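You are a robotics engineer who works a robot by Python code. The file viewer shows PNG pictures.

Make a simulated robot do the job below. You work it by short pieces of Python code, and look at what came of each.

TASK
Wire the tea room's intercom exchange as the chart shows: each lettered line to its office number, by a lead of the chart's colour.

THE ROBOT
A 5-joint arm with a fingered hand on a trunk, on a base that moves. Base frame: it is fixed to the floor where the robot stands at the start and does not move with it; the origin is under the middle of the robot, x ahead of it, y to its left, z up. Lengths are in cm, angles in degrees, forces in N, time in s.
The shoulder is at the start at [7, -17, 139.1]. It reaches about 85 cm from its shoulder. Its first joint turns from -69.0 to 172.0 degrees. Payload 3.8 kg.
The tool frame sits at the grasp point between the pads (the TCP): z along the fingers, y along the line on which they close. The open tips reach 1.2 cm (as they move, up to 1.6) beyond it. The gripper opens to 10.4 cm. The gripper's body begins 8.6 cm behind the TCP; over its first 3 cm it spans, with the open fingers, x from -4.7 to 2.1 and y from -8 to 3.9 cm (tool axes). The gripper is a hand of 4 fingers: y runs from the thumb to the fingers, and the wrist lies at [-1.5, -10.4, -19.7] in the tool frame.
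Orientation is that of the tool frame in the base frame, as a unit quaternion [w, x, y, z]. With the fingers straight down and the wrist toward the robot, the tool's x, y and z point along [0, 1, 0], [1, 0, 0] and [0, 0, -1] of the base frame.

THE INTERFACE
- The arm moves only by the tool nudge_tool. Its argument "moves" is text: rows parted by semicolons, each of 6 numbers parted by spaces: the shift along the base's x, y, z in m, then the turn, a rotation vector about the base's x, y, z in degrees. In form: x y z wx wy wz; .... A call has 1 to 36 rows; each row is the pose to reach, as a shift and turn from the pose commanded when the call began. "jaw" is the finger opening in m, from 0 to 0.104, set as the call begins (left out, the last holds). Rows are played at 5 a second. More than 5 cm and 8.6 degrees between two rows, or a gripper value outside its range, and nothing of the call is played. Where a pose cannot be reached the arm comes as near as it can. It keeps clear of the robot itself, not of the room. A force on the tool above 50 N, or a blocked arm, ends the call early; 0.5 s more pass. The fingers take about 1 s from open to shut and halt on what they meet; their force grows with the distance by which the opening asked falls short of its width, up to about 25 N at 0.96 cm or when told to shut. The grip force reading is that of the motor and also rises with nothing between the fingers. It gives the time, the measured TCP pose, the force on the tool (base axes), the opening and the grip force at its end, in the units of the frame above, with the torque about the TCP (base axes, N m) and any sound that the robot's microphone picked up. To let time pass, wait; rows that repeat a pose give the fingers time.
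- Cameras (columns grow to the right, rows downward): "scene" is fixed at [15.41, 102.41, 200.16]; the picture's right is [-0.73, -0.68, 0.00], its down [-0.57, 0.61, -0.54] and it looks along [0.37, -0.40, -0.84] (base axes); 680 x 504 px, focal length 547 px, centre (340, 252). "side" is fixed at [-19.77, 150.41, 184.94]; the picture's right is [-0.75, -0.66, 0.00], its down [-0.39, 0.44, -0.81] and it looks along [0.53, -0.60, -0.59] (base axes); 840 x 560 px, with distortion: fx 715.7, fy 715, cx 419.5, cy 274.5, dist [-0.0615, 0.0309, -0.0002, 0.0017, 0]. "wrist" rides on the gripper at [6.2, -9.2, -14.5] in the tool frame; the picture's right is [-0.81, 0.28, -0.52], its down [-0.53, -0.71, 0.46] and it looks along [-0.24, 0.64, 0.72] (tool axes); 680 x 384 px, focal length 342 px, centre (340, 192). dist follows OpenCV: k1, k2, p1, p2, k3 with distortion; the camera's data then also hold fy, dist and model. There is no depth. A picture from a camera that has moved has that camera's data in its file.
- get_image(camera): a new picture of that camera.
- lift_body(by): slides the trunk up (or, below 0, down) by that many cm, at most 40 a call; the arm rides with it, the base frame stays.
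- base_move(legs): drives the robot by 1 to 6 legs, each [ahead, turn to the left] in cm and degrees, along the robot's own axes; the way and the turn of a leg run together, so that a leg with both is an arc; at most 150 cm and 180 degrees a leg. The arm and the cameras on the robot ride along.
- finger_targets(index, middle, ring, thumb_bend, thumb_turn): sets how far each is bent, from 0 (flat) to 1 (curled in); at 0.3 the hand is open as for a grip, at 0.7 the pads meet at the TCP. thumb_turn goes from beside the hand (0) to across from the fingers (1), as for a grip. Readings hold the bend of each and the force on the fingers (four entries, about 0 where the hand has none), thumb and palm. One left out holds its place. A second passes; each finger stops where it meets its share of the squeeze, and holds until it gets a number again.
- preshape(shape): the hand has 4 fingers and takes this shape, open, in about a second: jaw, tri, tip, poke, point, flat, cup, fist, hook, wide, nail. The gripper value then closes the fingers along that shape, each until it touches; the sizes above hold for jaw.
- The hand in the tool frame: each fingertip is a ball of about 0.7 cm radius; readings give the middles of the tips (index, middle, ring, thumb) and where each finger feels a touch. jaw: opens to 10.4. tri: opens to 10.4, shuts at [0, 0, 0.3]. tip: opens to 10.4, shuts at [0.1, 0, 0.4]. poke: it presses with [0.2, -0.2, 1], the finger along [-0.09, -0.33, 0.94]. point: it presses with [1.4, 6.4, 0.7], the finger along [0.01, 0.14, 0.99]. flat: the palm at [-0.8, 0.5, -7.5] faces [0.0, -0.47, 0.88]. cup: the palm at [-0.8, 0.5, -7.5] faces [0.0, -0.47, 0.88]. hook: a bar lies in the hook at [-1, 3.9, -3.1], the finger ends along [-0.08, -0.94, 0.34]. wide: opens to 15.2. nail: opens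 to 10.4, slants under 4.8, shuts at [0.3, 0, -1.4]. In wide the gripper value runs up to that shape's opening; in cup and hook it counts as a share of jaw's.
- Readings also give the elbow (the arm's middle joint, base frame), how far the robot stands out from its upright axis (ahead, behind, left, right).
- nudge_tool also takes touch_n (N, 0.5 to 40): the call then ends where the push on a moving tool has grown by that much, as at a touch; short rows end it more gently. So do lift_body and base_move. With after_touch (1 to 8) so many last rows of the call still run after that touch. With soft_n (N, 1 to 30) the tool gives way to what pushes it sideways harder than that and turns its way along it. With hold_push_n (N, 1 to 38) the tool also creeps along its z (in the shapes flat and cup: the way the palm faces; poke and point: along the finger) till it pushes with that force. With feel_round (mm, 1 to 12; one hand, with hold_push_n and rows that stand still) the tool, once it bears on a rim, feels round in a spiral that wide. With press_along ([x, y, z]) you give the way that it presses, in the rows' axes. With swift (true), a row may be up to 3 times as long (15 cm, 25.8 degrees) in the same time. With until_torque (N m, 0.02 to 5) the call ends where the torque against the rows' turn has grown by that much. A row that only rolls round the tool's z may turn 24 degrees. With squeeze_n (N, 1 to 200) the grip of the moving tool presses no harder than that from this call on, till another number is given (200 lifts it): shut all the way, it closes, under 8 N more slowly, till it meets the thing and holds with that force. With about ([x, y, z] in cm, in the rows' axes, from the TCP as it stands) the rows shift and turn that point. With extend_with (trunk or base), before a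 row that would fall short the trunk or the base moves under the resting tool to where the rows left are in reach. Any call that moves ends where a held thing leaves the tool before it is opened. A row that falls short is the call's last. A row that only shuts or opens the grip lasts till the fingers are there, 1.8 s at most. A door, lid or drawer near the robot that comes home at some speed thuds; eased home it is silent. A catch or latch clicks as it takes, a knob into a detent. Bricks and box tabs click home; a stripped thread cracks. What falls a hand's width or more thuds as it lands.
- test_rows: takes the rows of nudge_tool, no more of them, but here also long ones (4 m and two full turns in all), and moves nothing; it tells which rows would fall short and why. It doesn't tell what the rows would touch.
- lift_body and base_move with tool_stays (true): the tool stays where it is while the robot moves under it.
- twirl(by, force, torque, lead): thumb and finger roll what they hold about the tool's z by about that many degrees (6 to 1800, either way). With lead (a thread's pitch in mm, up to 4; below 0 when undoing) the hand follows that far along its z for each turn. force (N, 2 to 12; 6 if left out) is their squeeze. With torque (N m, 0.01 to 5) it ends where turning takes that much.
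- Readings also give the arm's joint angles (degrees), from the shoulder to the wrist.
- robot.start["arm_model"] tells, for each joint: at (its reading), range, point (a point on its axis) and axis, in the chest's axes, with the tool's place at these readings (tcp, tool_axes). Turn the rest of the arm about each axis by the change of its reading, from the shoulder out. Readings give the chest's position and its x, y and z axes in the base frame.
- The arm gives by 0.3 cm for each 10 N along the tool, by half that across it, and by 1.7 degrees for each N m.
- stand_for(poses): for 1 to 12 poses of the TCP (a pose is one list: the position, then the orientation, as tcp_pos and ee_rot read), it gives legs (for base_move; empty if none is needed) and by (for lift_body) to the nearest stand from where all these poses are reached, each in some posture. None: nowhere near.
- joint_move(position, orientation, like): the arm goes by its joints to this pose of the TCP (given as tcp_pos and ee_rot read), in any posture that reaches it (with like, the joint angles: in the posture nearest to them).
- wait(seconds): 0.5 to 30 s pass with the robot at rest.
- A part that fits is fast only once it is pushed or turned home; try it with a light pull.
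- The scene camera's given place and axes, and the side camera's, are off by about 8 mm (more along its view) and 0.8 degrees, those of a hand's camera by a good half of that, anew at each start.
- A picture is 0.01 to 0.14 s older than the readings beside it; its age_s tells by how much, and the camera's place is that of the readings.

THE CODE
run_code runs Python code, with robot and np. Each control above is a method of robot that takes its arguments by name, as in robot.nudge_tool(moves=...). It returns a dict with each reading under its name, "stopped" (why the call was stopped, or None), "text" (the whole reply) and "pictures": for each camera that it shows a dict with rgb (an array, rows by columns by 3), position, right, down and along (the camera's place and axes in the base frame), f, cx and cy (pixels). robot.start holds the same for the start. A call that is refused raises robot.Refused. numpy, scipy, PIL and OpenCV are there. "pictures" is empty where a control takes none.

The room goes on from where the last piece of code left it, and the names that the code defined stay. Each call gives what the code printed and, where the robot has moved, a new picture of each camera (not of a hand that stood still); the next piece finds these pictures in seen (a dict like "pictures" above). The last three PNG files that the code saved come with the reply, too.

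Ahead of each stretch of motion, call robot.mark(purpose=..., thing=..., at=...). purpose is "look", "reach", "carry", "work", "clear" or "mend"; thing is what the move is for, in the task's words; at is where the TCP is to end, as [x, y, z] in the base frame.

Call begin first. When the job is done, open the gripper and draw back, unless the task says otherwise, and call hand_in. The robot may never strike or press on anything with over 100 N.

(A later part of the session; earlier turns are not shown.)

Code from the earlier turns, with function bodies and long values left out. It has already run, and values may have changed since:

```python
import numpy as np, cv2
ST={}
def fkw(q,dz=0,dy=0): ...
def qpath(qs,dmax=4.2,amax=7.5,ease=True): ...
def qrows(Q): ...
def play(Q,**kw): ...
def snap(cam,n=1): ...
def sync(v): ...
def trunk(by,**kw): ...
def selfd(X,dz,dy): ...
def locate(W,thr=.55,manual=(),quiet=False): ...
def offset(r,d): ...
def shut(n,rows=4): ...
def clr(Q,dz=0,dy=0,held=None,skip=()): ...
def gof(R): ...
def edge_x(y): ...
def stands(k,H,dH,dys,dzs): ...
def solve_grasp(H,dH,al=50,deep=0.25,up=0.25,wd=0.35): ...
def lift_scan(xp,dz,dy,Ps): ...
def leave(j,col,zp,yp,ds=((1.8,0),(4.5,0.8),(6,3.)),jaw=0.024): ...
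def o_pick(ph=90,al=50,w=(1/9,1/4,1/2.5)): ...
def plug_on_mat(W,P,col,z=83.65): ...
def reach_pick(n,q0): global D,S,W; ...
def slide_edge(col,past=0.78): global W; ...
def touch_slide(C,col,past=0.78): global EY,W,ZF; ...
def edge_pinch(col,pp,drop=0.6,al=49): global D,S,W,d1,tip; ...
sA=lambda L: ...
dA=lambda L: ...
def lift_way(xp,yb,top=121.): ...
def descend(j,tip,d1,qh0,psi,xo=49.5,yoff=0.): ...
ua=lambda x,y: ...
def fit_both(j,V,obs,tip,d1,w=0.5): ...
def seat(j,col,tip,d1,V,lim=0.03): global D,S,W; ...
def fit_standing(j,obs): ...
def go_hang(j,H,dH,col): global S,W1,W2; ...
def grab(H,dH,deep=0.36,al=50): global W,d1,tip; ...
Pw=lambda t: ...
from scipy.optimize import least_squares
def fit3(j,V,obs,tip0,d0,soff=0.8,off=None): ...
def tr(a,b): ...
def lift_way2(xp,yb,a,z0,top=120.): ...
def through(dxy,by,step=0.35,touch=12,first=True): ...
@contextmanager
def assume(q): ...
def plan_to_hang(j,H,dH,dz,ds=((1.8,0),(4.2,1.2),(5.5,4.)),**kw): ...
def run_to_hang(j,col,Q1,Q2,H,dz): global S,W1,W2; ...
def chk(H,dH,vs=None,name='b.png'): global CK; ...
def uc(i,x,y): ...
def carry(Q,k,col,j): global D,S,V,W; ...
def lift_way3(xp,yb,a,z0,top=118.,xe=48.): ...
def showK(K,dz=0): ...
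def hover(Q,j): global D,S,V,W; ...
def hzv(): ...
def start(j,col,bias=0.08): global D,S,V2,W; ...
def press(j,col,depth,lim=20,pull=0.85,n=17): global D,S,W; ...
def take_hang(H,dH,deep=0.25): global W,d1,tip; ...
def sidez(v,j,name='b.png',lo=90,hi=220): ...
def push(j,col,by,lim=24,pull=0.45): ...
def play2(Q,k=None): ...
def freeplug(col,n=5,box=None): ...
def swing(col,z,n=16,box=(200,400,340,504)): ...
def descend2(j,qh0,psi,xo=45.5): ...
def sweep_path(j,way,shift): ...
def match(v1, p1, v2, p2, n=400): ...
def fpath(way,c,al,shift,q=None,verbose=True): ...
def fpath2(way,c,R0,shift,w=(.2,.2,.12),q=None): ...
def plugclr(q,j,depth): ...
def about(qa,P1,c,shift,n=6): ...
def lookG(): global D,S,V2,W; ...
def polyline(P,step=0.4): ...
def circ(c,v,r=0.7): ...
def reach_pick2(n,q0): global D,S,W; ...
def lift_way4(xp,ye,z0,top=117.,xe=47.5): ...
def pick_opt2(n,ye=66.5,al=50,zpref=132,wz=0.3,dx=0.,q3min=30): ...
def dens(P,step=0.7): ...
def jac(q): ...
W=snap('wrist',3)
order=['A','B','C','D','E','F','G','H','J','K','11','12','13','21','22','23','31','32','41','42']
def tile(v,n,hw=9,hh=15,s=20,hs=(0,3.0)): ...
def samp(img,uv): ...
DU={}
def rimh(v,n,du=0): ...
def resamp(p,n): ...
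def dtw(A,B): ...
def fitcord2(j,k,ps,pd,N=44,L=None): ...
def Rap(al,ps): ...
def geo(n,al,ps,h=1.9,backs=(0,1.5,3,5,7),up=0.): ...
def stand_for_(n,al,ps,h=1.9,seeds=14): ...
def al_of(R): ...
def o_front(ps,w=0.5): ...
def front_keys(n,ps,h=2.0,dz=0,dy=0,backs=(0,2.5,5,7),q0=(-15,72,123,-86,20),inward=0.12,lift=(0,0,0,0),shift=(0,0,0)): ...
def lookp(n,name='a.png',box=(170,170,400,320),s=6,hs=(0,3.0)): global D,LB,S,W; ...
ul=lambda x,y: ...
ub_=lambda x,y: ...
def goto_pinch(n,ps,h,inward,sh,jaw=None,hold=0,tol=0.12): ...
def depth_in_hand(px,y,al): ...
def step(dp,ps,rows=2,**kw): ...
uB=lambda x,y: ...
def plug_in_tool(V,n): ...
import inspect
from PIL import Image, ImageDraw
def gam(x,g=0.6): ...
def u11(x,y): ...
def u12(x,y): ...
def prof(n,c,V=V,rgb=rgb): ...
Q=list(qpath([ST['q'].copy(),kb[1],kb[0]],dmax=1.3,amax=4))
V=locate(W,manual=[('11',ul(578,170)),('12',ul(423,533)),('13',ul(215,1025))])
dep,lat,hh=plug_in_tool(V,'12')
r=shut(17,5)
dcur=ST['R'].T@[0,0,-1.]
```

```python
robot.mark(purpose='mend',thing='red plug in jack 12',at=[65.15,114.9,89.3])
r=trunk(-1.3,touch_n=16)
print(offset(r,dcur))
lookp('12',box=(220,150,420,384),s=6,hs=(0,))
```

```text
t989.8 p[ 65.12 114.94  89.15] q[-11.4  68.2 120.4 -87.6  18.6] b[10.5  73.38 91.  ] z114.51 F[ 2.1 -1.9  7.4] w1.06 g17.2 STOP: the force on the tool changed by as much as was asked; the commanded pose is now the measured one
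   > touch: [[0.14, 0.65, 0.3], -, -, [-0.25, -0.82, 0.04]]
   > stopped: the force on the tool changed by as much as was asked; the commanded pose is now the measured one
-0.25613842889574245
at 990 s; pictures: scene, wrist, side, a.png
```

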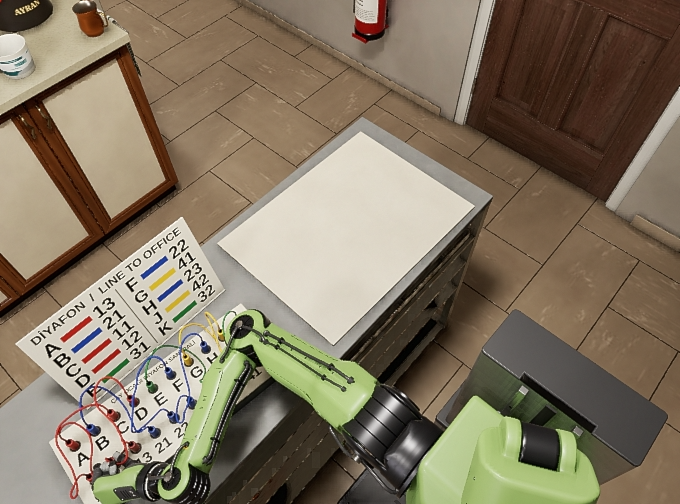

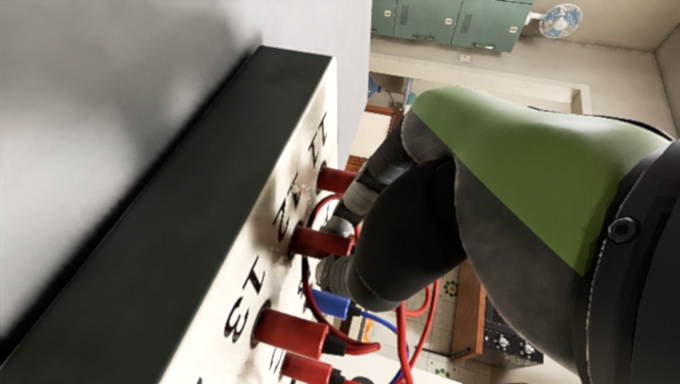

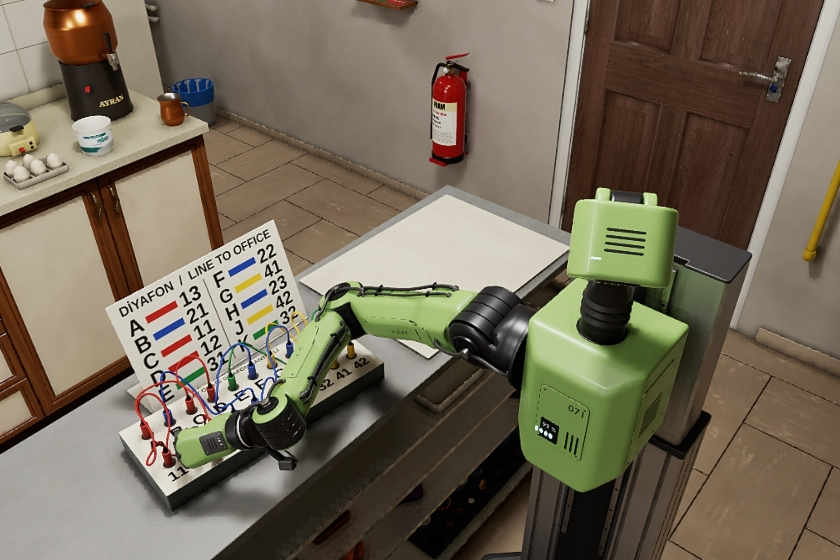

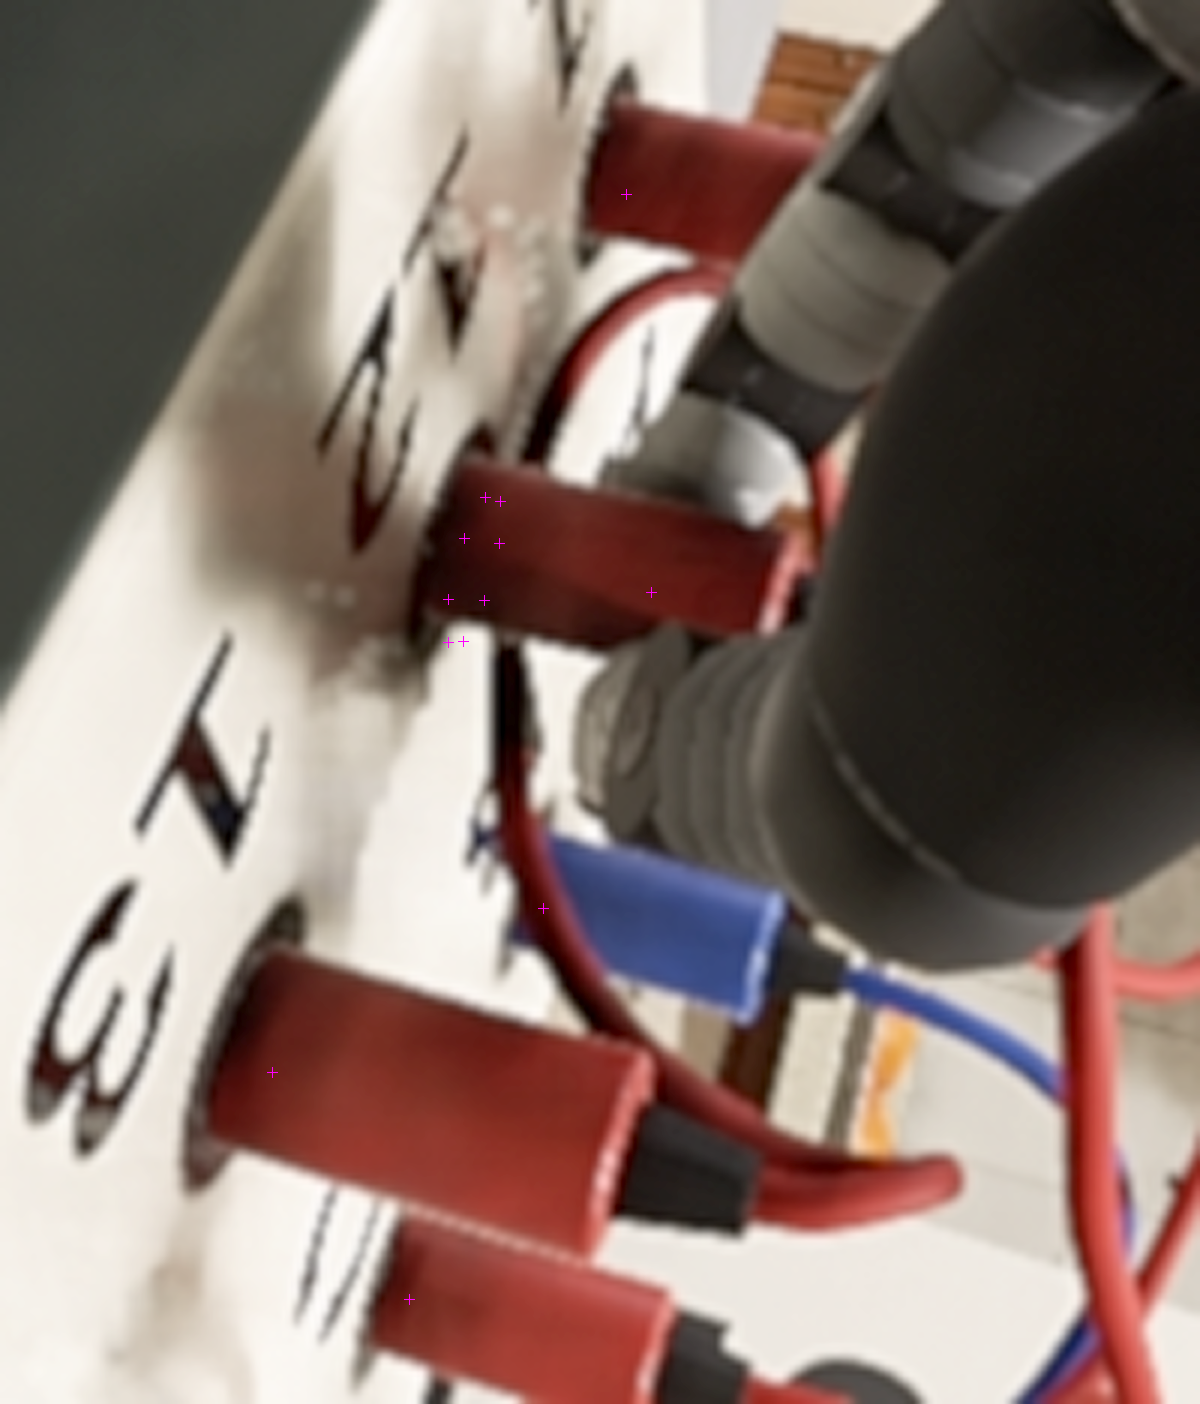

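```python
Wn=snap('wrist',10); rgb=Wn['rgb'].astype(float)
cs={'11':ul(603,165),'12':ul(450,540),'13':ul(245,1045)}
V=locate(Wn,manual=list(cs.items()))
def edges(n,c):
    hs,col=prof(n,np.ravel(c),V,rgb)
    g=col[:,1]; 
    i=np.where((hs>2.6)&(hs<3.3))[0]; d=np.gradient(g)[i]; top=hs[i[np.argmax(d)]]
    j=np.where((hs>-0.45)&(hs<0.15))[0]; d=np.gradient(g)[j]; ring=hs[j[np.argmin(d)]]
    return ring,top,top-ring
for n in ('12','13'): print(n,np.round(edges(n,cs[n]),3))
sh=V['shift'][:3]
ka=front_keys('12',-10,h=1.85,backs=(0,2.5,5,8),lift=(0,0,0.15,0.9),inward=0.33,shift=sh,q0=ST['q'])
print(ST['q'],ST['p'])
for q in ka: print(np.round(fkw(q)[0],2),np.round(q,1))
```

```text
shift [ 0.29 -0.1   0.22  0.14 -0.02 -0.04] res [ 0.4  0.2  0.1  0.3 -0.3 -0.2]
12 [ 65.07 114.82  86.67] 15.139057274728955
12 [-0.1  2.9  3. ]
13 [ 64.66 110.37  86.68] 16.45540960335906
13 [-0.12  2.9   3.02]
   [-11.  68. 121. -88.  18.] [ 65.3 114.7  88.8] al 59 psi -10 roll 0.0 c 0.00 {'panel': 1.8, '13': 0.9, '11': 0.5, 'soft': -0.1}
   [ -7.  62. 123. -92.  14.] [ 62.8 115.1  88.8] al 55 psi -10 roll 0.0 c 0.00 {'panel': 1.9, '11': 1.5, 'soft': 0.3}
   [ -2.  57. 125. -95.  10.] [ 60.4 115.5  88.9] al 52 psi -10 roll 0.0 c 0.00 {'panel': 2.3, 'soft': 1.0}
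   [   3.   52.  128. -101.    5.] [ 57.4 116.1  89.7] al 49 psi -10 roll 0.0 c 0.01 {'panel': 1.3, 'soft': 1.1}
[-11.4  68.2 120.4 -87.6  18.6] [ 65.12 114.94  89.15]
[ 65.11 114.8   89.2 ] [-11.3  67.8 120.6 -88.1  18. ]
[ 62.66 115.23  89.22] [ -6.7  62.5 122.9 -91.7  13.5]
[ 60.22 115.66  89.38] [ -2.5  57.5 125.2 -95.5   9.7]
[ 57.28 116.18  90.15] [   3.    51.7  127.8 -100.9    5.3]
at 990 s; pictures: none, as the robot has not moved
```

```python
Q1=[ST['q'].copy()]*2+list(qpath([ST['q'].copy()]+list(ka[1:]),dmax=1.6,amax=4))
print(clr(Q1[4:]))
def qto(p,q0,w=0.02):
    s=least_squares(lambda q: np.r_[fkw(q)[0]-p,w*(q-q0)],q0)
    return s.x
k1=qto(np.array([53.5,116.5,95.]),ka[3]); k2=qto(np.array([47.,116.,104.]),k1); k3=qto(np.array([40.,114.,112.]),k2)
for q in (k1,k2,k3):
    p,R=fkw(q)[:2]; print(np.round(q,1),np.round(p,1),np.round(R[:,2],2),clr([q]))
Q2=list(qpath([ka[3],k1,k2,k3],dmax=3.5,amax=6))
print(len(Q1),len(Q2),clr(Q2))
print(robot.test_rows(moves=qrows(Q1+Q2))['text'][:400])
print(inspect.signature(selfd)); 
try: print([np.round(selfd(q),1) for q in (ka[3],k1,k2,k3)])
except Exception as e: print(e)
```

```text
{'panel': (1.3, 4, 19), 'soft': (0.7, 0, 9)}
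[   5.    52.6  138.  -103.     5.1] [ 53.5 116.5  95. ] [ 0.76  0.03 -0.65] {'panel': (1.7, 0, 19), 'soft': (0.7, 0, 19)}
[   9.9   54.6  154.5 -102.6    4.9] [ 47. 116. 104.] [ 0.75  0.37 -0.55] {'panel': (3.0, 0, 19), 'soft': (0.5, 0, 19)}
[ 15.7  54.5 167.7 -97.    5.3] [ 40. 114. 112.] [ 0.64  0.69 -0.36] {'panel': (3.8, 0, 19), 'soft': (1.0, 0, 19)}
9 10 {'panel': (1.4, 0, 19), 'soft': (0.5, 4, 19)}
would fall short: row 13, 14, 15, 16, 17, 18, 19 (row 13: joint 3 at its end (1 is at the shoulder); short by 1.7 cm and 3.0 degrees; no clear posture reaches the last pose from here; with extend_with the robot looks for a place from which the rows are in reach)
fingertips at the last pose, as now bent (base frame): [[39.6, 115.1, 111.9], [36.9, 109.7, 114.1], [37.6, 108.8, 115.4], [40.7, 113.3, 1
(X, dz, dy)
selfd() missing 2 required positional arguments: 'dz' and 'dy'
at 990 s; pictures: scene, wrist, side
```

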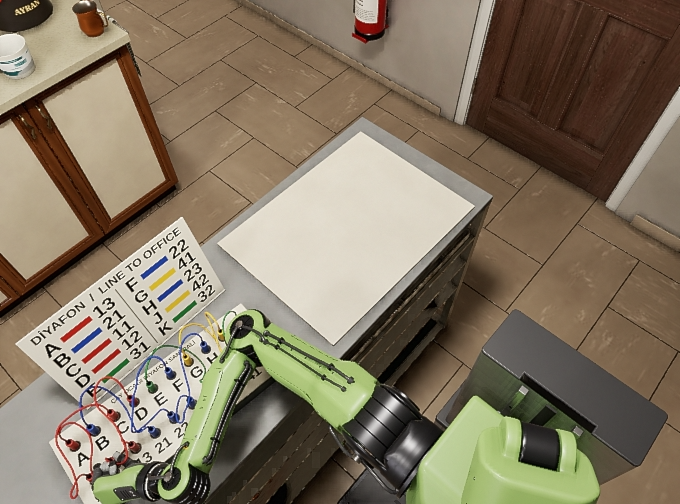

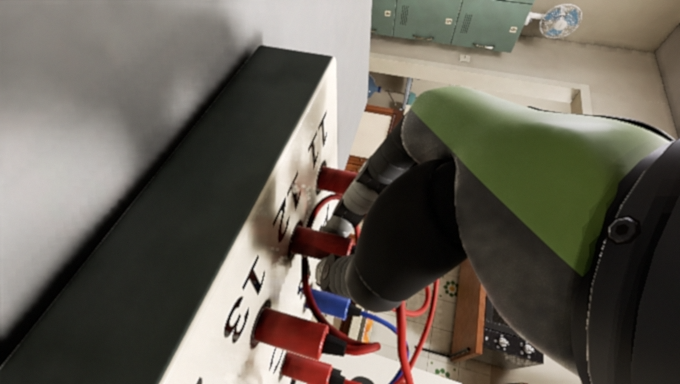

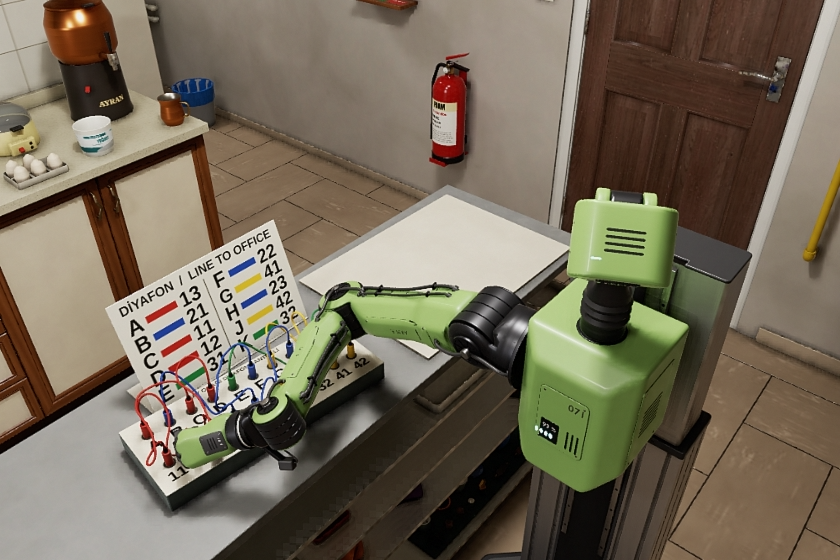

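```python
ka=front_keys('12',-10,h=1.85,backs=(0,2.5,5,6.5,8),lift=(0,0,0.4,1.6,4.0),inward=0.33,shift=sh,q0=ST['q'])
Q1=[ST['q'].copy()]*2+list(qpath([ST['q'].copy()]+list(ka[1:3]),dmax=1.6,amax=4))
Q2=list(qpath(list(ka[2:]),dmax=1.6,amax=4))
print(clr(Q1[2:]),clr(Q2))
for dz in (2,4,6,9,12,16,22): print(dz,clr([ka[-1]],dz=dz))
print(robot.test_rows(moves=qrows(Q1+Q2))['text'][:200])
```

```text
[-11.  68. 121. -88.  18.] [ 65.3 114.7  88.8] al 59 psi -10 roll 0.0 c 0.00 {'panel': 1.8, '13': 0.9, '11': 0.5, 'soft': -0.1}
   [ -7.  62. 123. -92.  14.] [ 62.8 115.1  88.8] al 55 psi -10 roll 0.0 c 0.00 {'panel': 1.9, '11': 1.5, 'soft': 0.3}
   [ -2.  58. 125. -96.   9.] [ 60.4 115.5  89.2] al 53 psi -10 roll 0.0 c 0.00 {'panel': 2.5, 'soft': 1.0}
   [   2.   55.  127. -100.    6.] [ 58.9 115.8  90.4] al 51 psi -10 roll 0.0 c 0.00 {'panel': 2.4, 'soft': 0.9}
   [   7.   52.  130. -105.    1.] [ 57.4 116.1  92.8] al 51 psi -10 roll 0.0 c 0.01 {'panel': 1.8, 'soft': 0.6}
{'panel': (1.9, 0, 4), '13': (1.2, 0, 1), '11': (0.6, 0, 0), '12': (0.2, 0, 1), 'soft': (-0.1, 0, 9)} {'panel': (1.8, 3, 19), 'soft': (0.6, 3, 19)}
2 {'panel': (3.7, 0, 19), 'soft': (1.7, 0, 19)}
4 {'soft': (3.0, 0, 19)}
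6 {}
9 {}
12 {}
16 {}
22 {}
every row is in reach
fingertips at the last pose, as now bent (base frame): [[57.5, 117.2, 92.4], [53.3, 116.7, 97.2], [53.7, 116.4, 98.9], [57.3, 115.0, 92.9]]
at 990 s; pictures: scene, wrist, side
```

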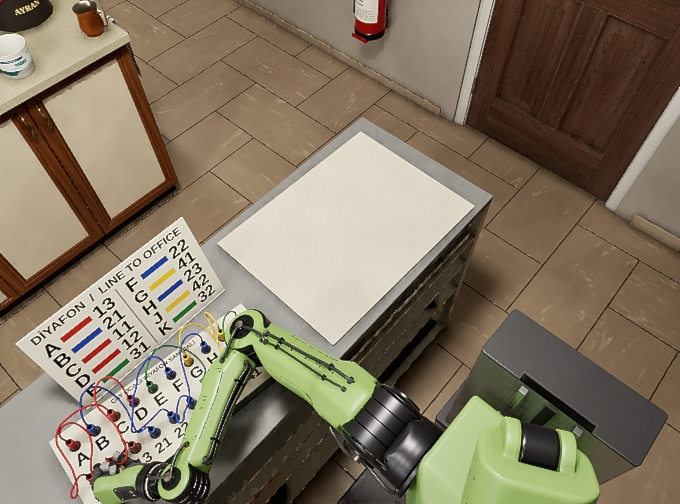

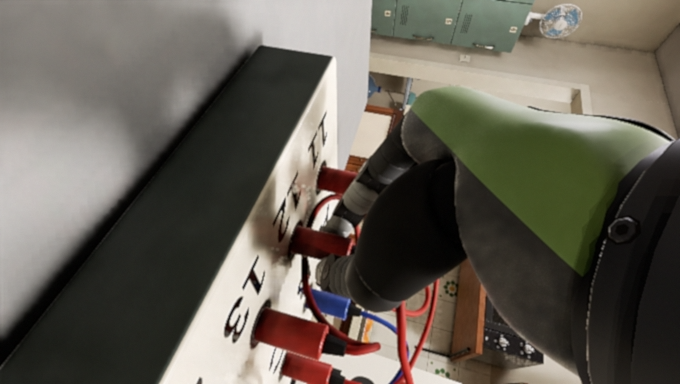

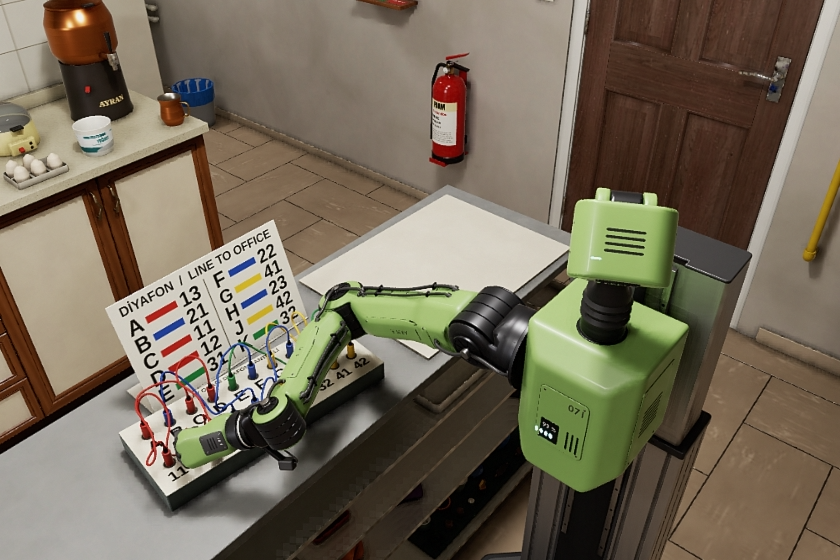

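```python
robot.mark(purpose='clear',thing='red plug in jack 12',at=[60.2,115.7,89.6])
r=play(Q1,jaw=0.025)
if r['stopped'] is None and np.linalg.norm(r['contact_force'])<3:
    robot.mark(purpose='clear',thing='intercom exchange',at=[57.3,116.2,117.0])
    r=play(Q2,jaw=0.104)
    if r['stopped'] is None and np.linalg.norm(r['contact_force'])<3:
        r=trunk(24)
```

```text
t993.3 p[ 60.16 115.67  89.3 ] q[ -2.4  57.5 125.4 -95.8   9.7] b[10.5  73.38 91.  ] z114.48 F[ 0.4  0.2 -0.2] w2.39 g0.0 
   > joints allow a turn about the tool's z of: [0.0, 0.0]
t994.5 p[ 57.29 116.37  93.03] q[   7.4   51.8  129.5 -105.6    0.7] b[10.5  73.38 91.  ] z114.48 F[ 1.1  0.2 -0.6] w9.79 g0.0 
   > joints allow a turn about the tool's z of: [0.0, 0.0]
t997.8 p[ 57.31 116.44 117.06] q[   7.1   52.   129.4 -105.3    0.9] b[10.5  73.38 91.  ] z138.49 F[-0.3  0.   0.7] w9.79 g0.1
at 998 s; pictures: scene, wrist, side
```

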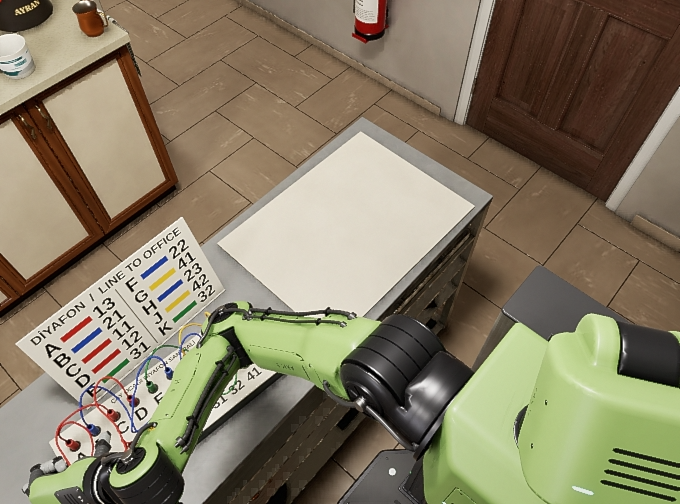

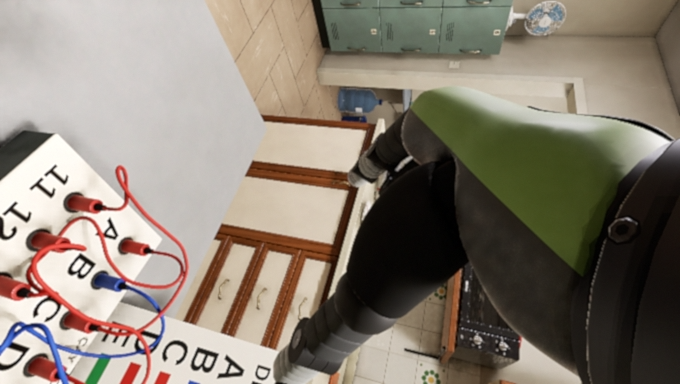

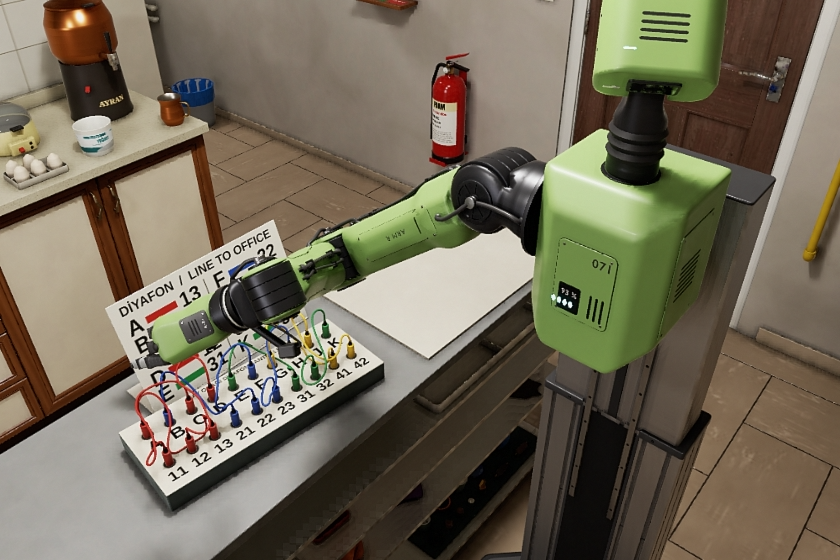

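```python
S=snap('side',12)
for n in order:
    try: print(n,np.round(rimh(S,n,DU[n]),2))
    except Exception as e: print(n,e)
im=Image.fromarray(np.clip(S['rgb'],0,255).astype(np.uint8))
im.crop((110,290,400,520)).resize((290*6,230*6),Image.BICUBIC).save('a.png')
Wn=snap('wrist',10)
Image.fromarray(np.clip(Wn['rgb'],0,255).astype(np.uint8)).crop((0,140,220,384)).resize((220*6,244*6),Image.BICUBIC).save('b.png')
```

```text
A [3.08 3.3 ]
B [3.1  3.32]
C [3.11 3.33]
D [3.14 3.35]
E [3.06 3.29]
F [3.07 3.34]
G [3.06 3.4 ]
H [2.99 3.3 ]
J [3.04 3.33]
K [3.05 3.25]
11 [3.1  3.34]
12 [3.11 3.33]
13 [3.07 3.29]
21 [3.08 3.29]
22 [3.03 3.27]
23 [3.09 3.3 ]
31 [3.13 3.34]
32 [3.11 3.3 ]
41 [2.92 3.34]
42 [3.07 3.32]
at 1003 s; pictures: a.png, b.png
```

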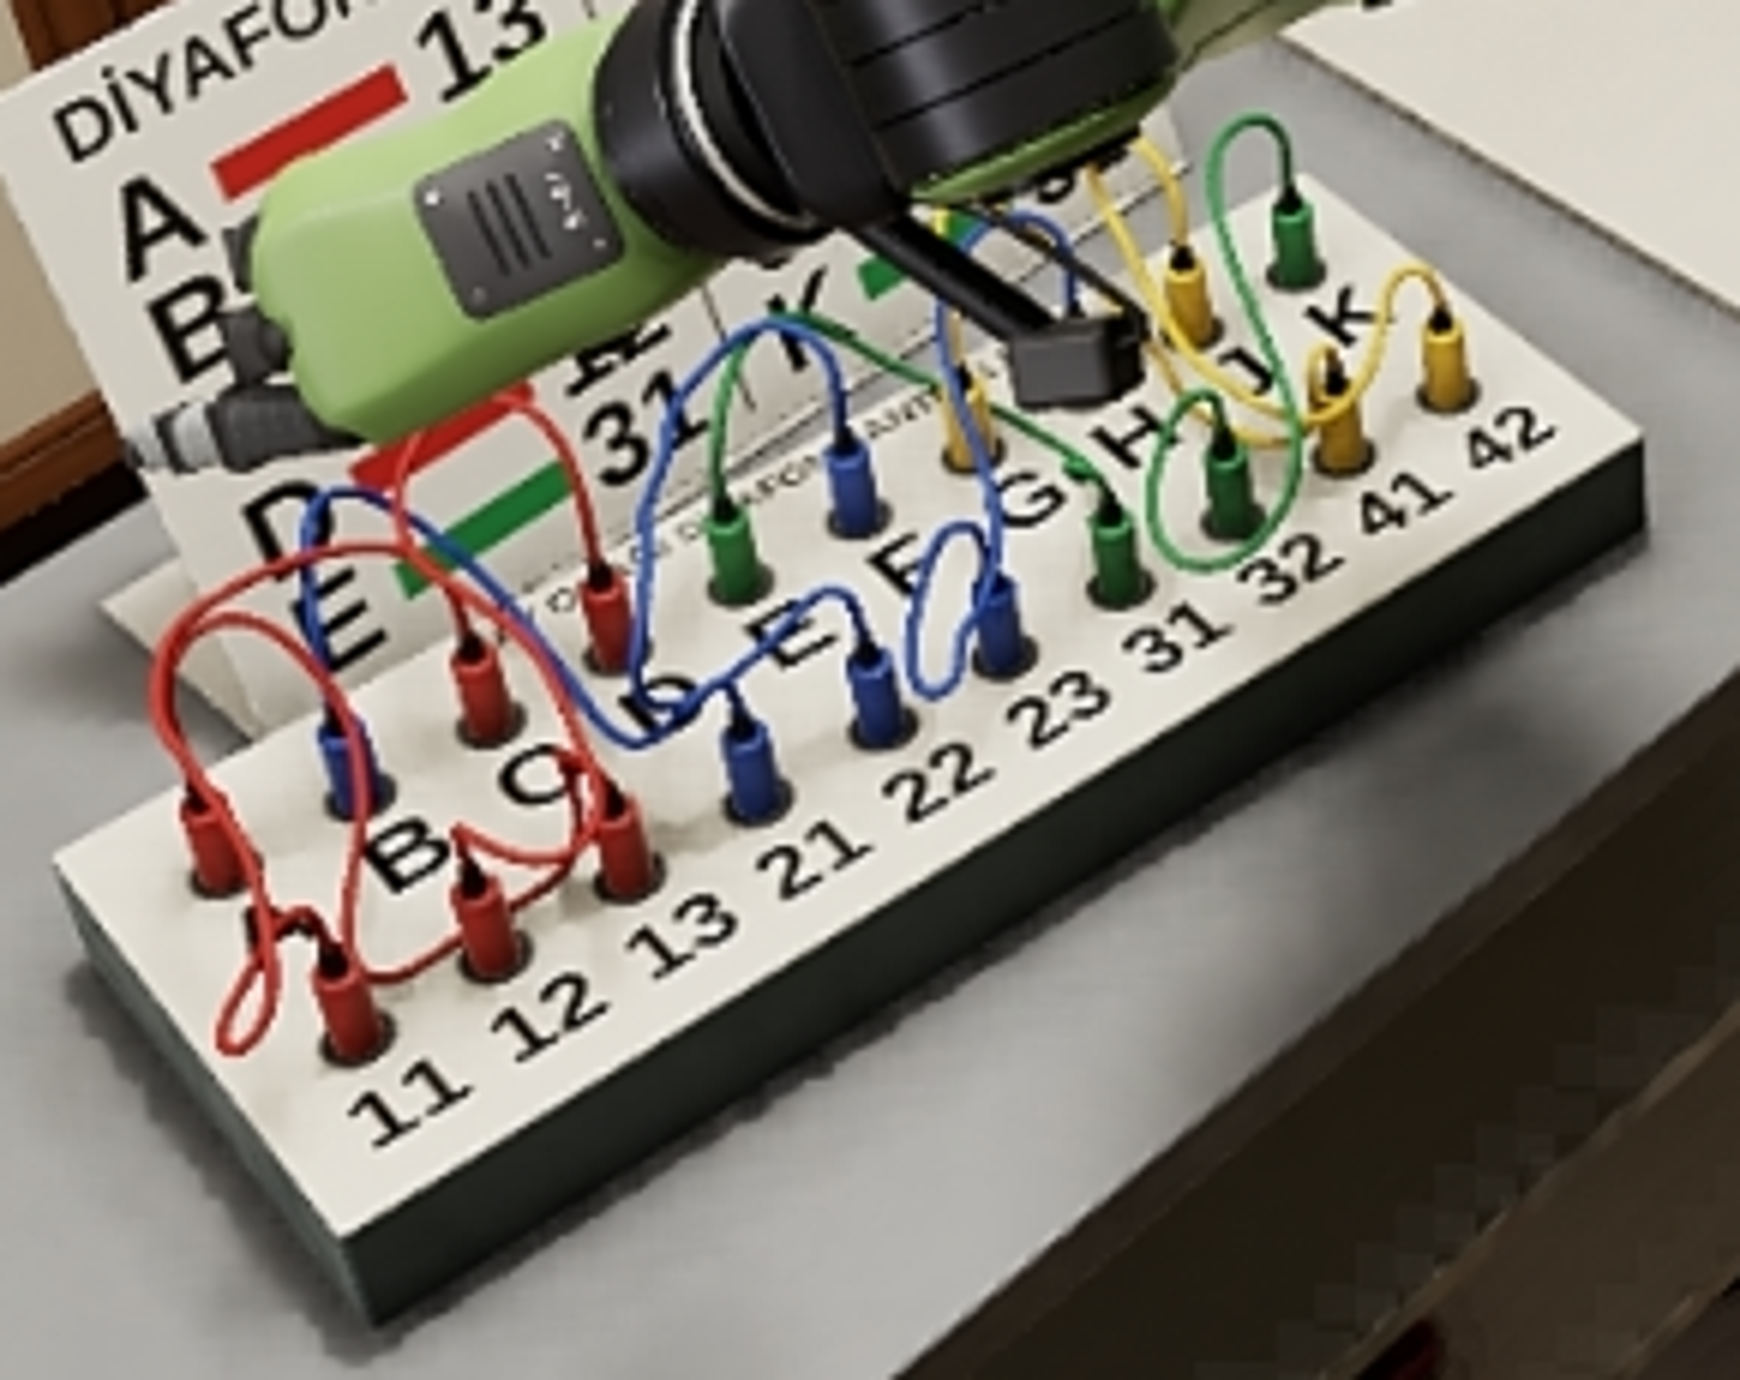

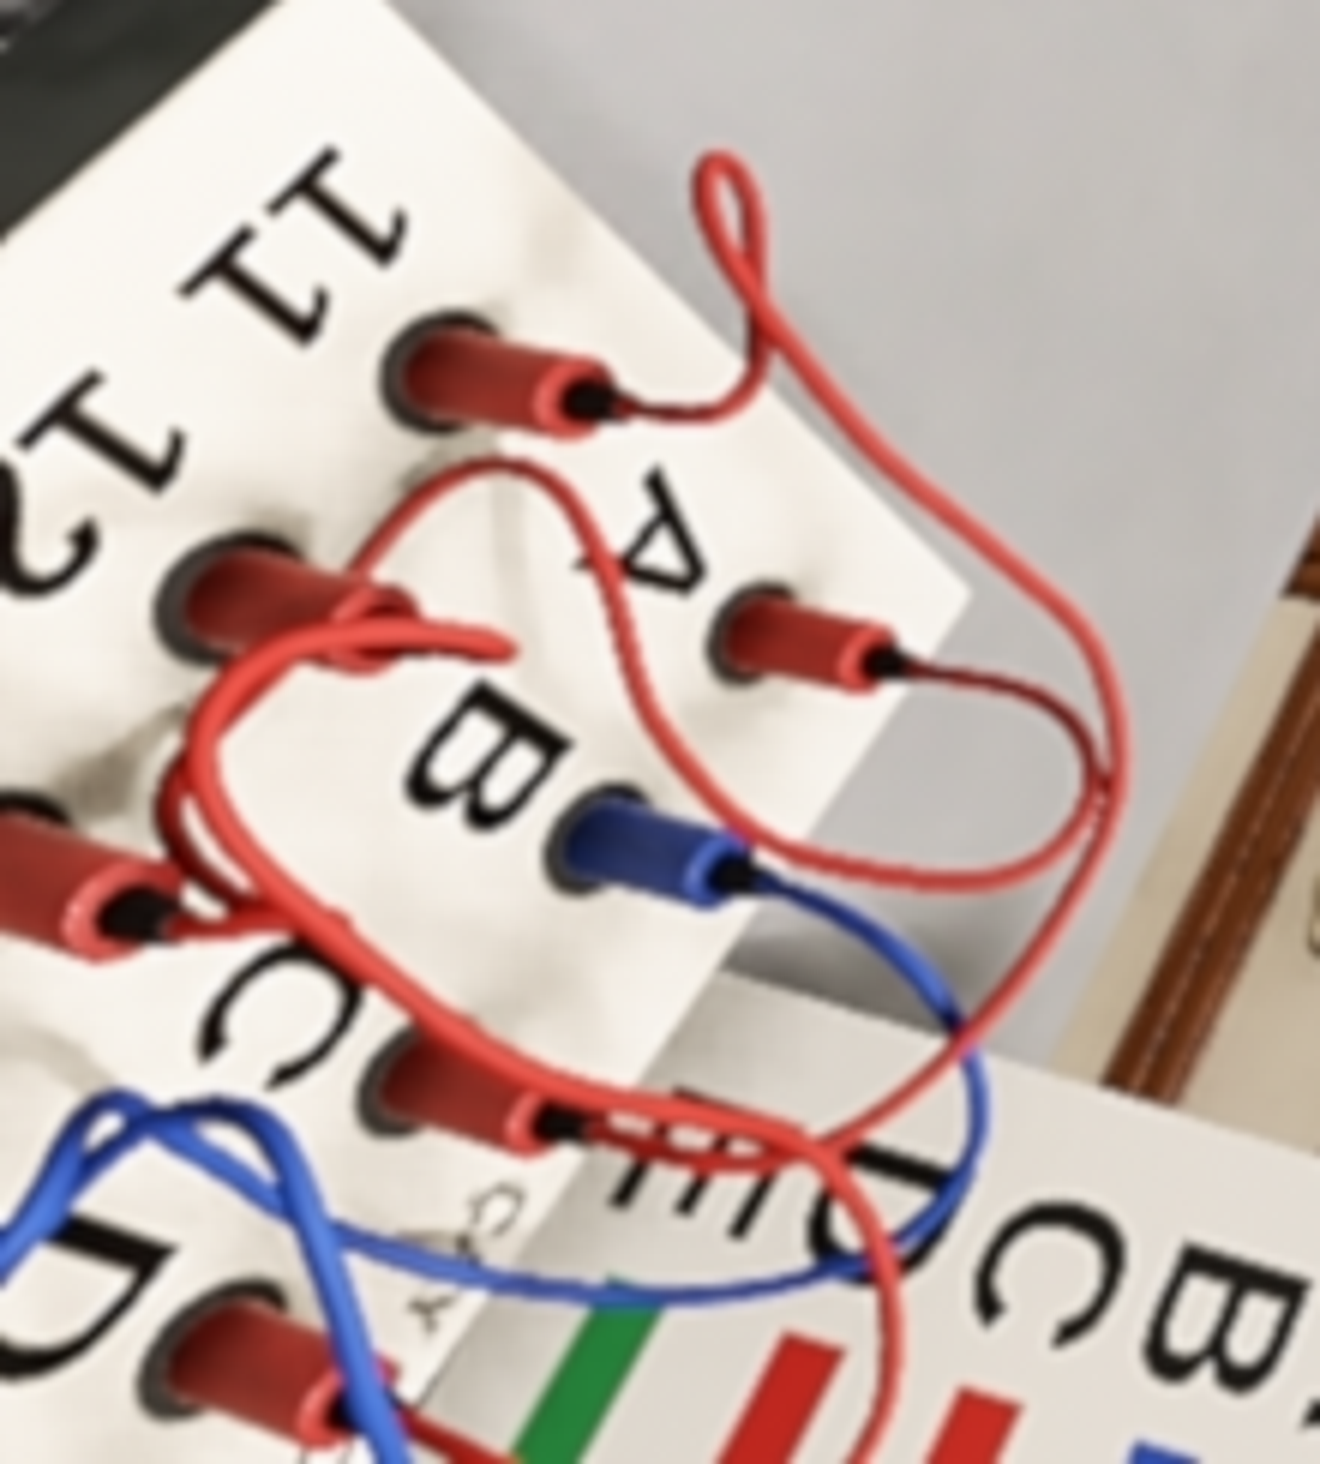

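Request:
hand_in()

```text
Handed in.
```

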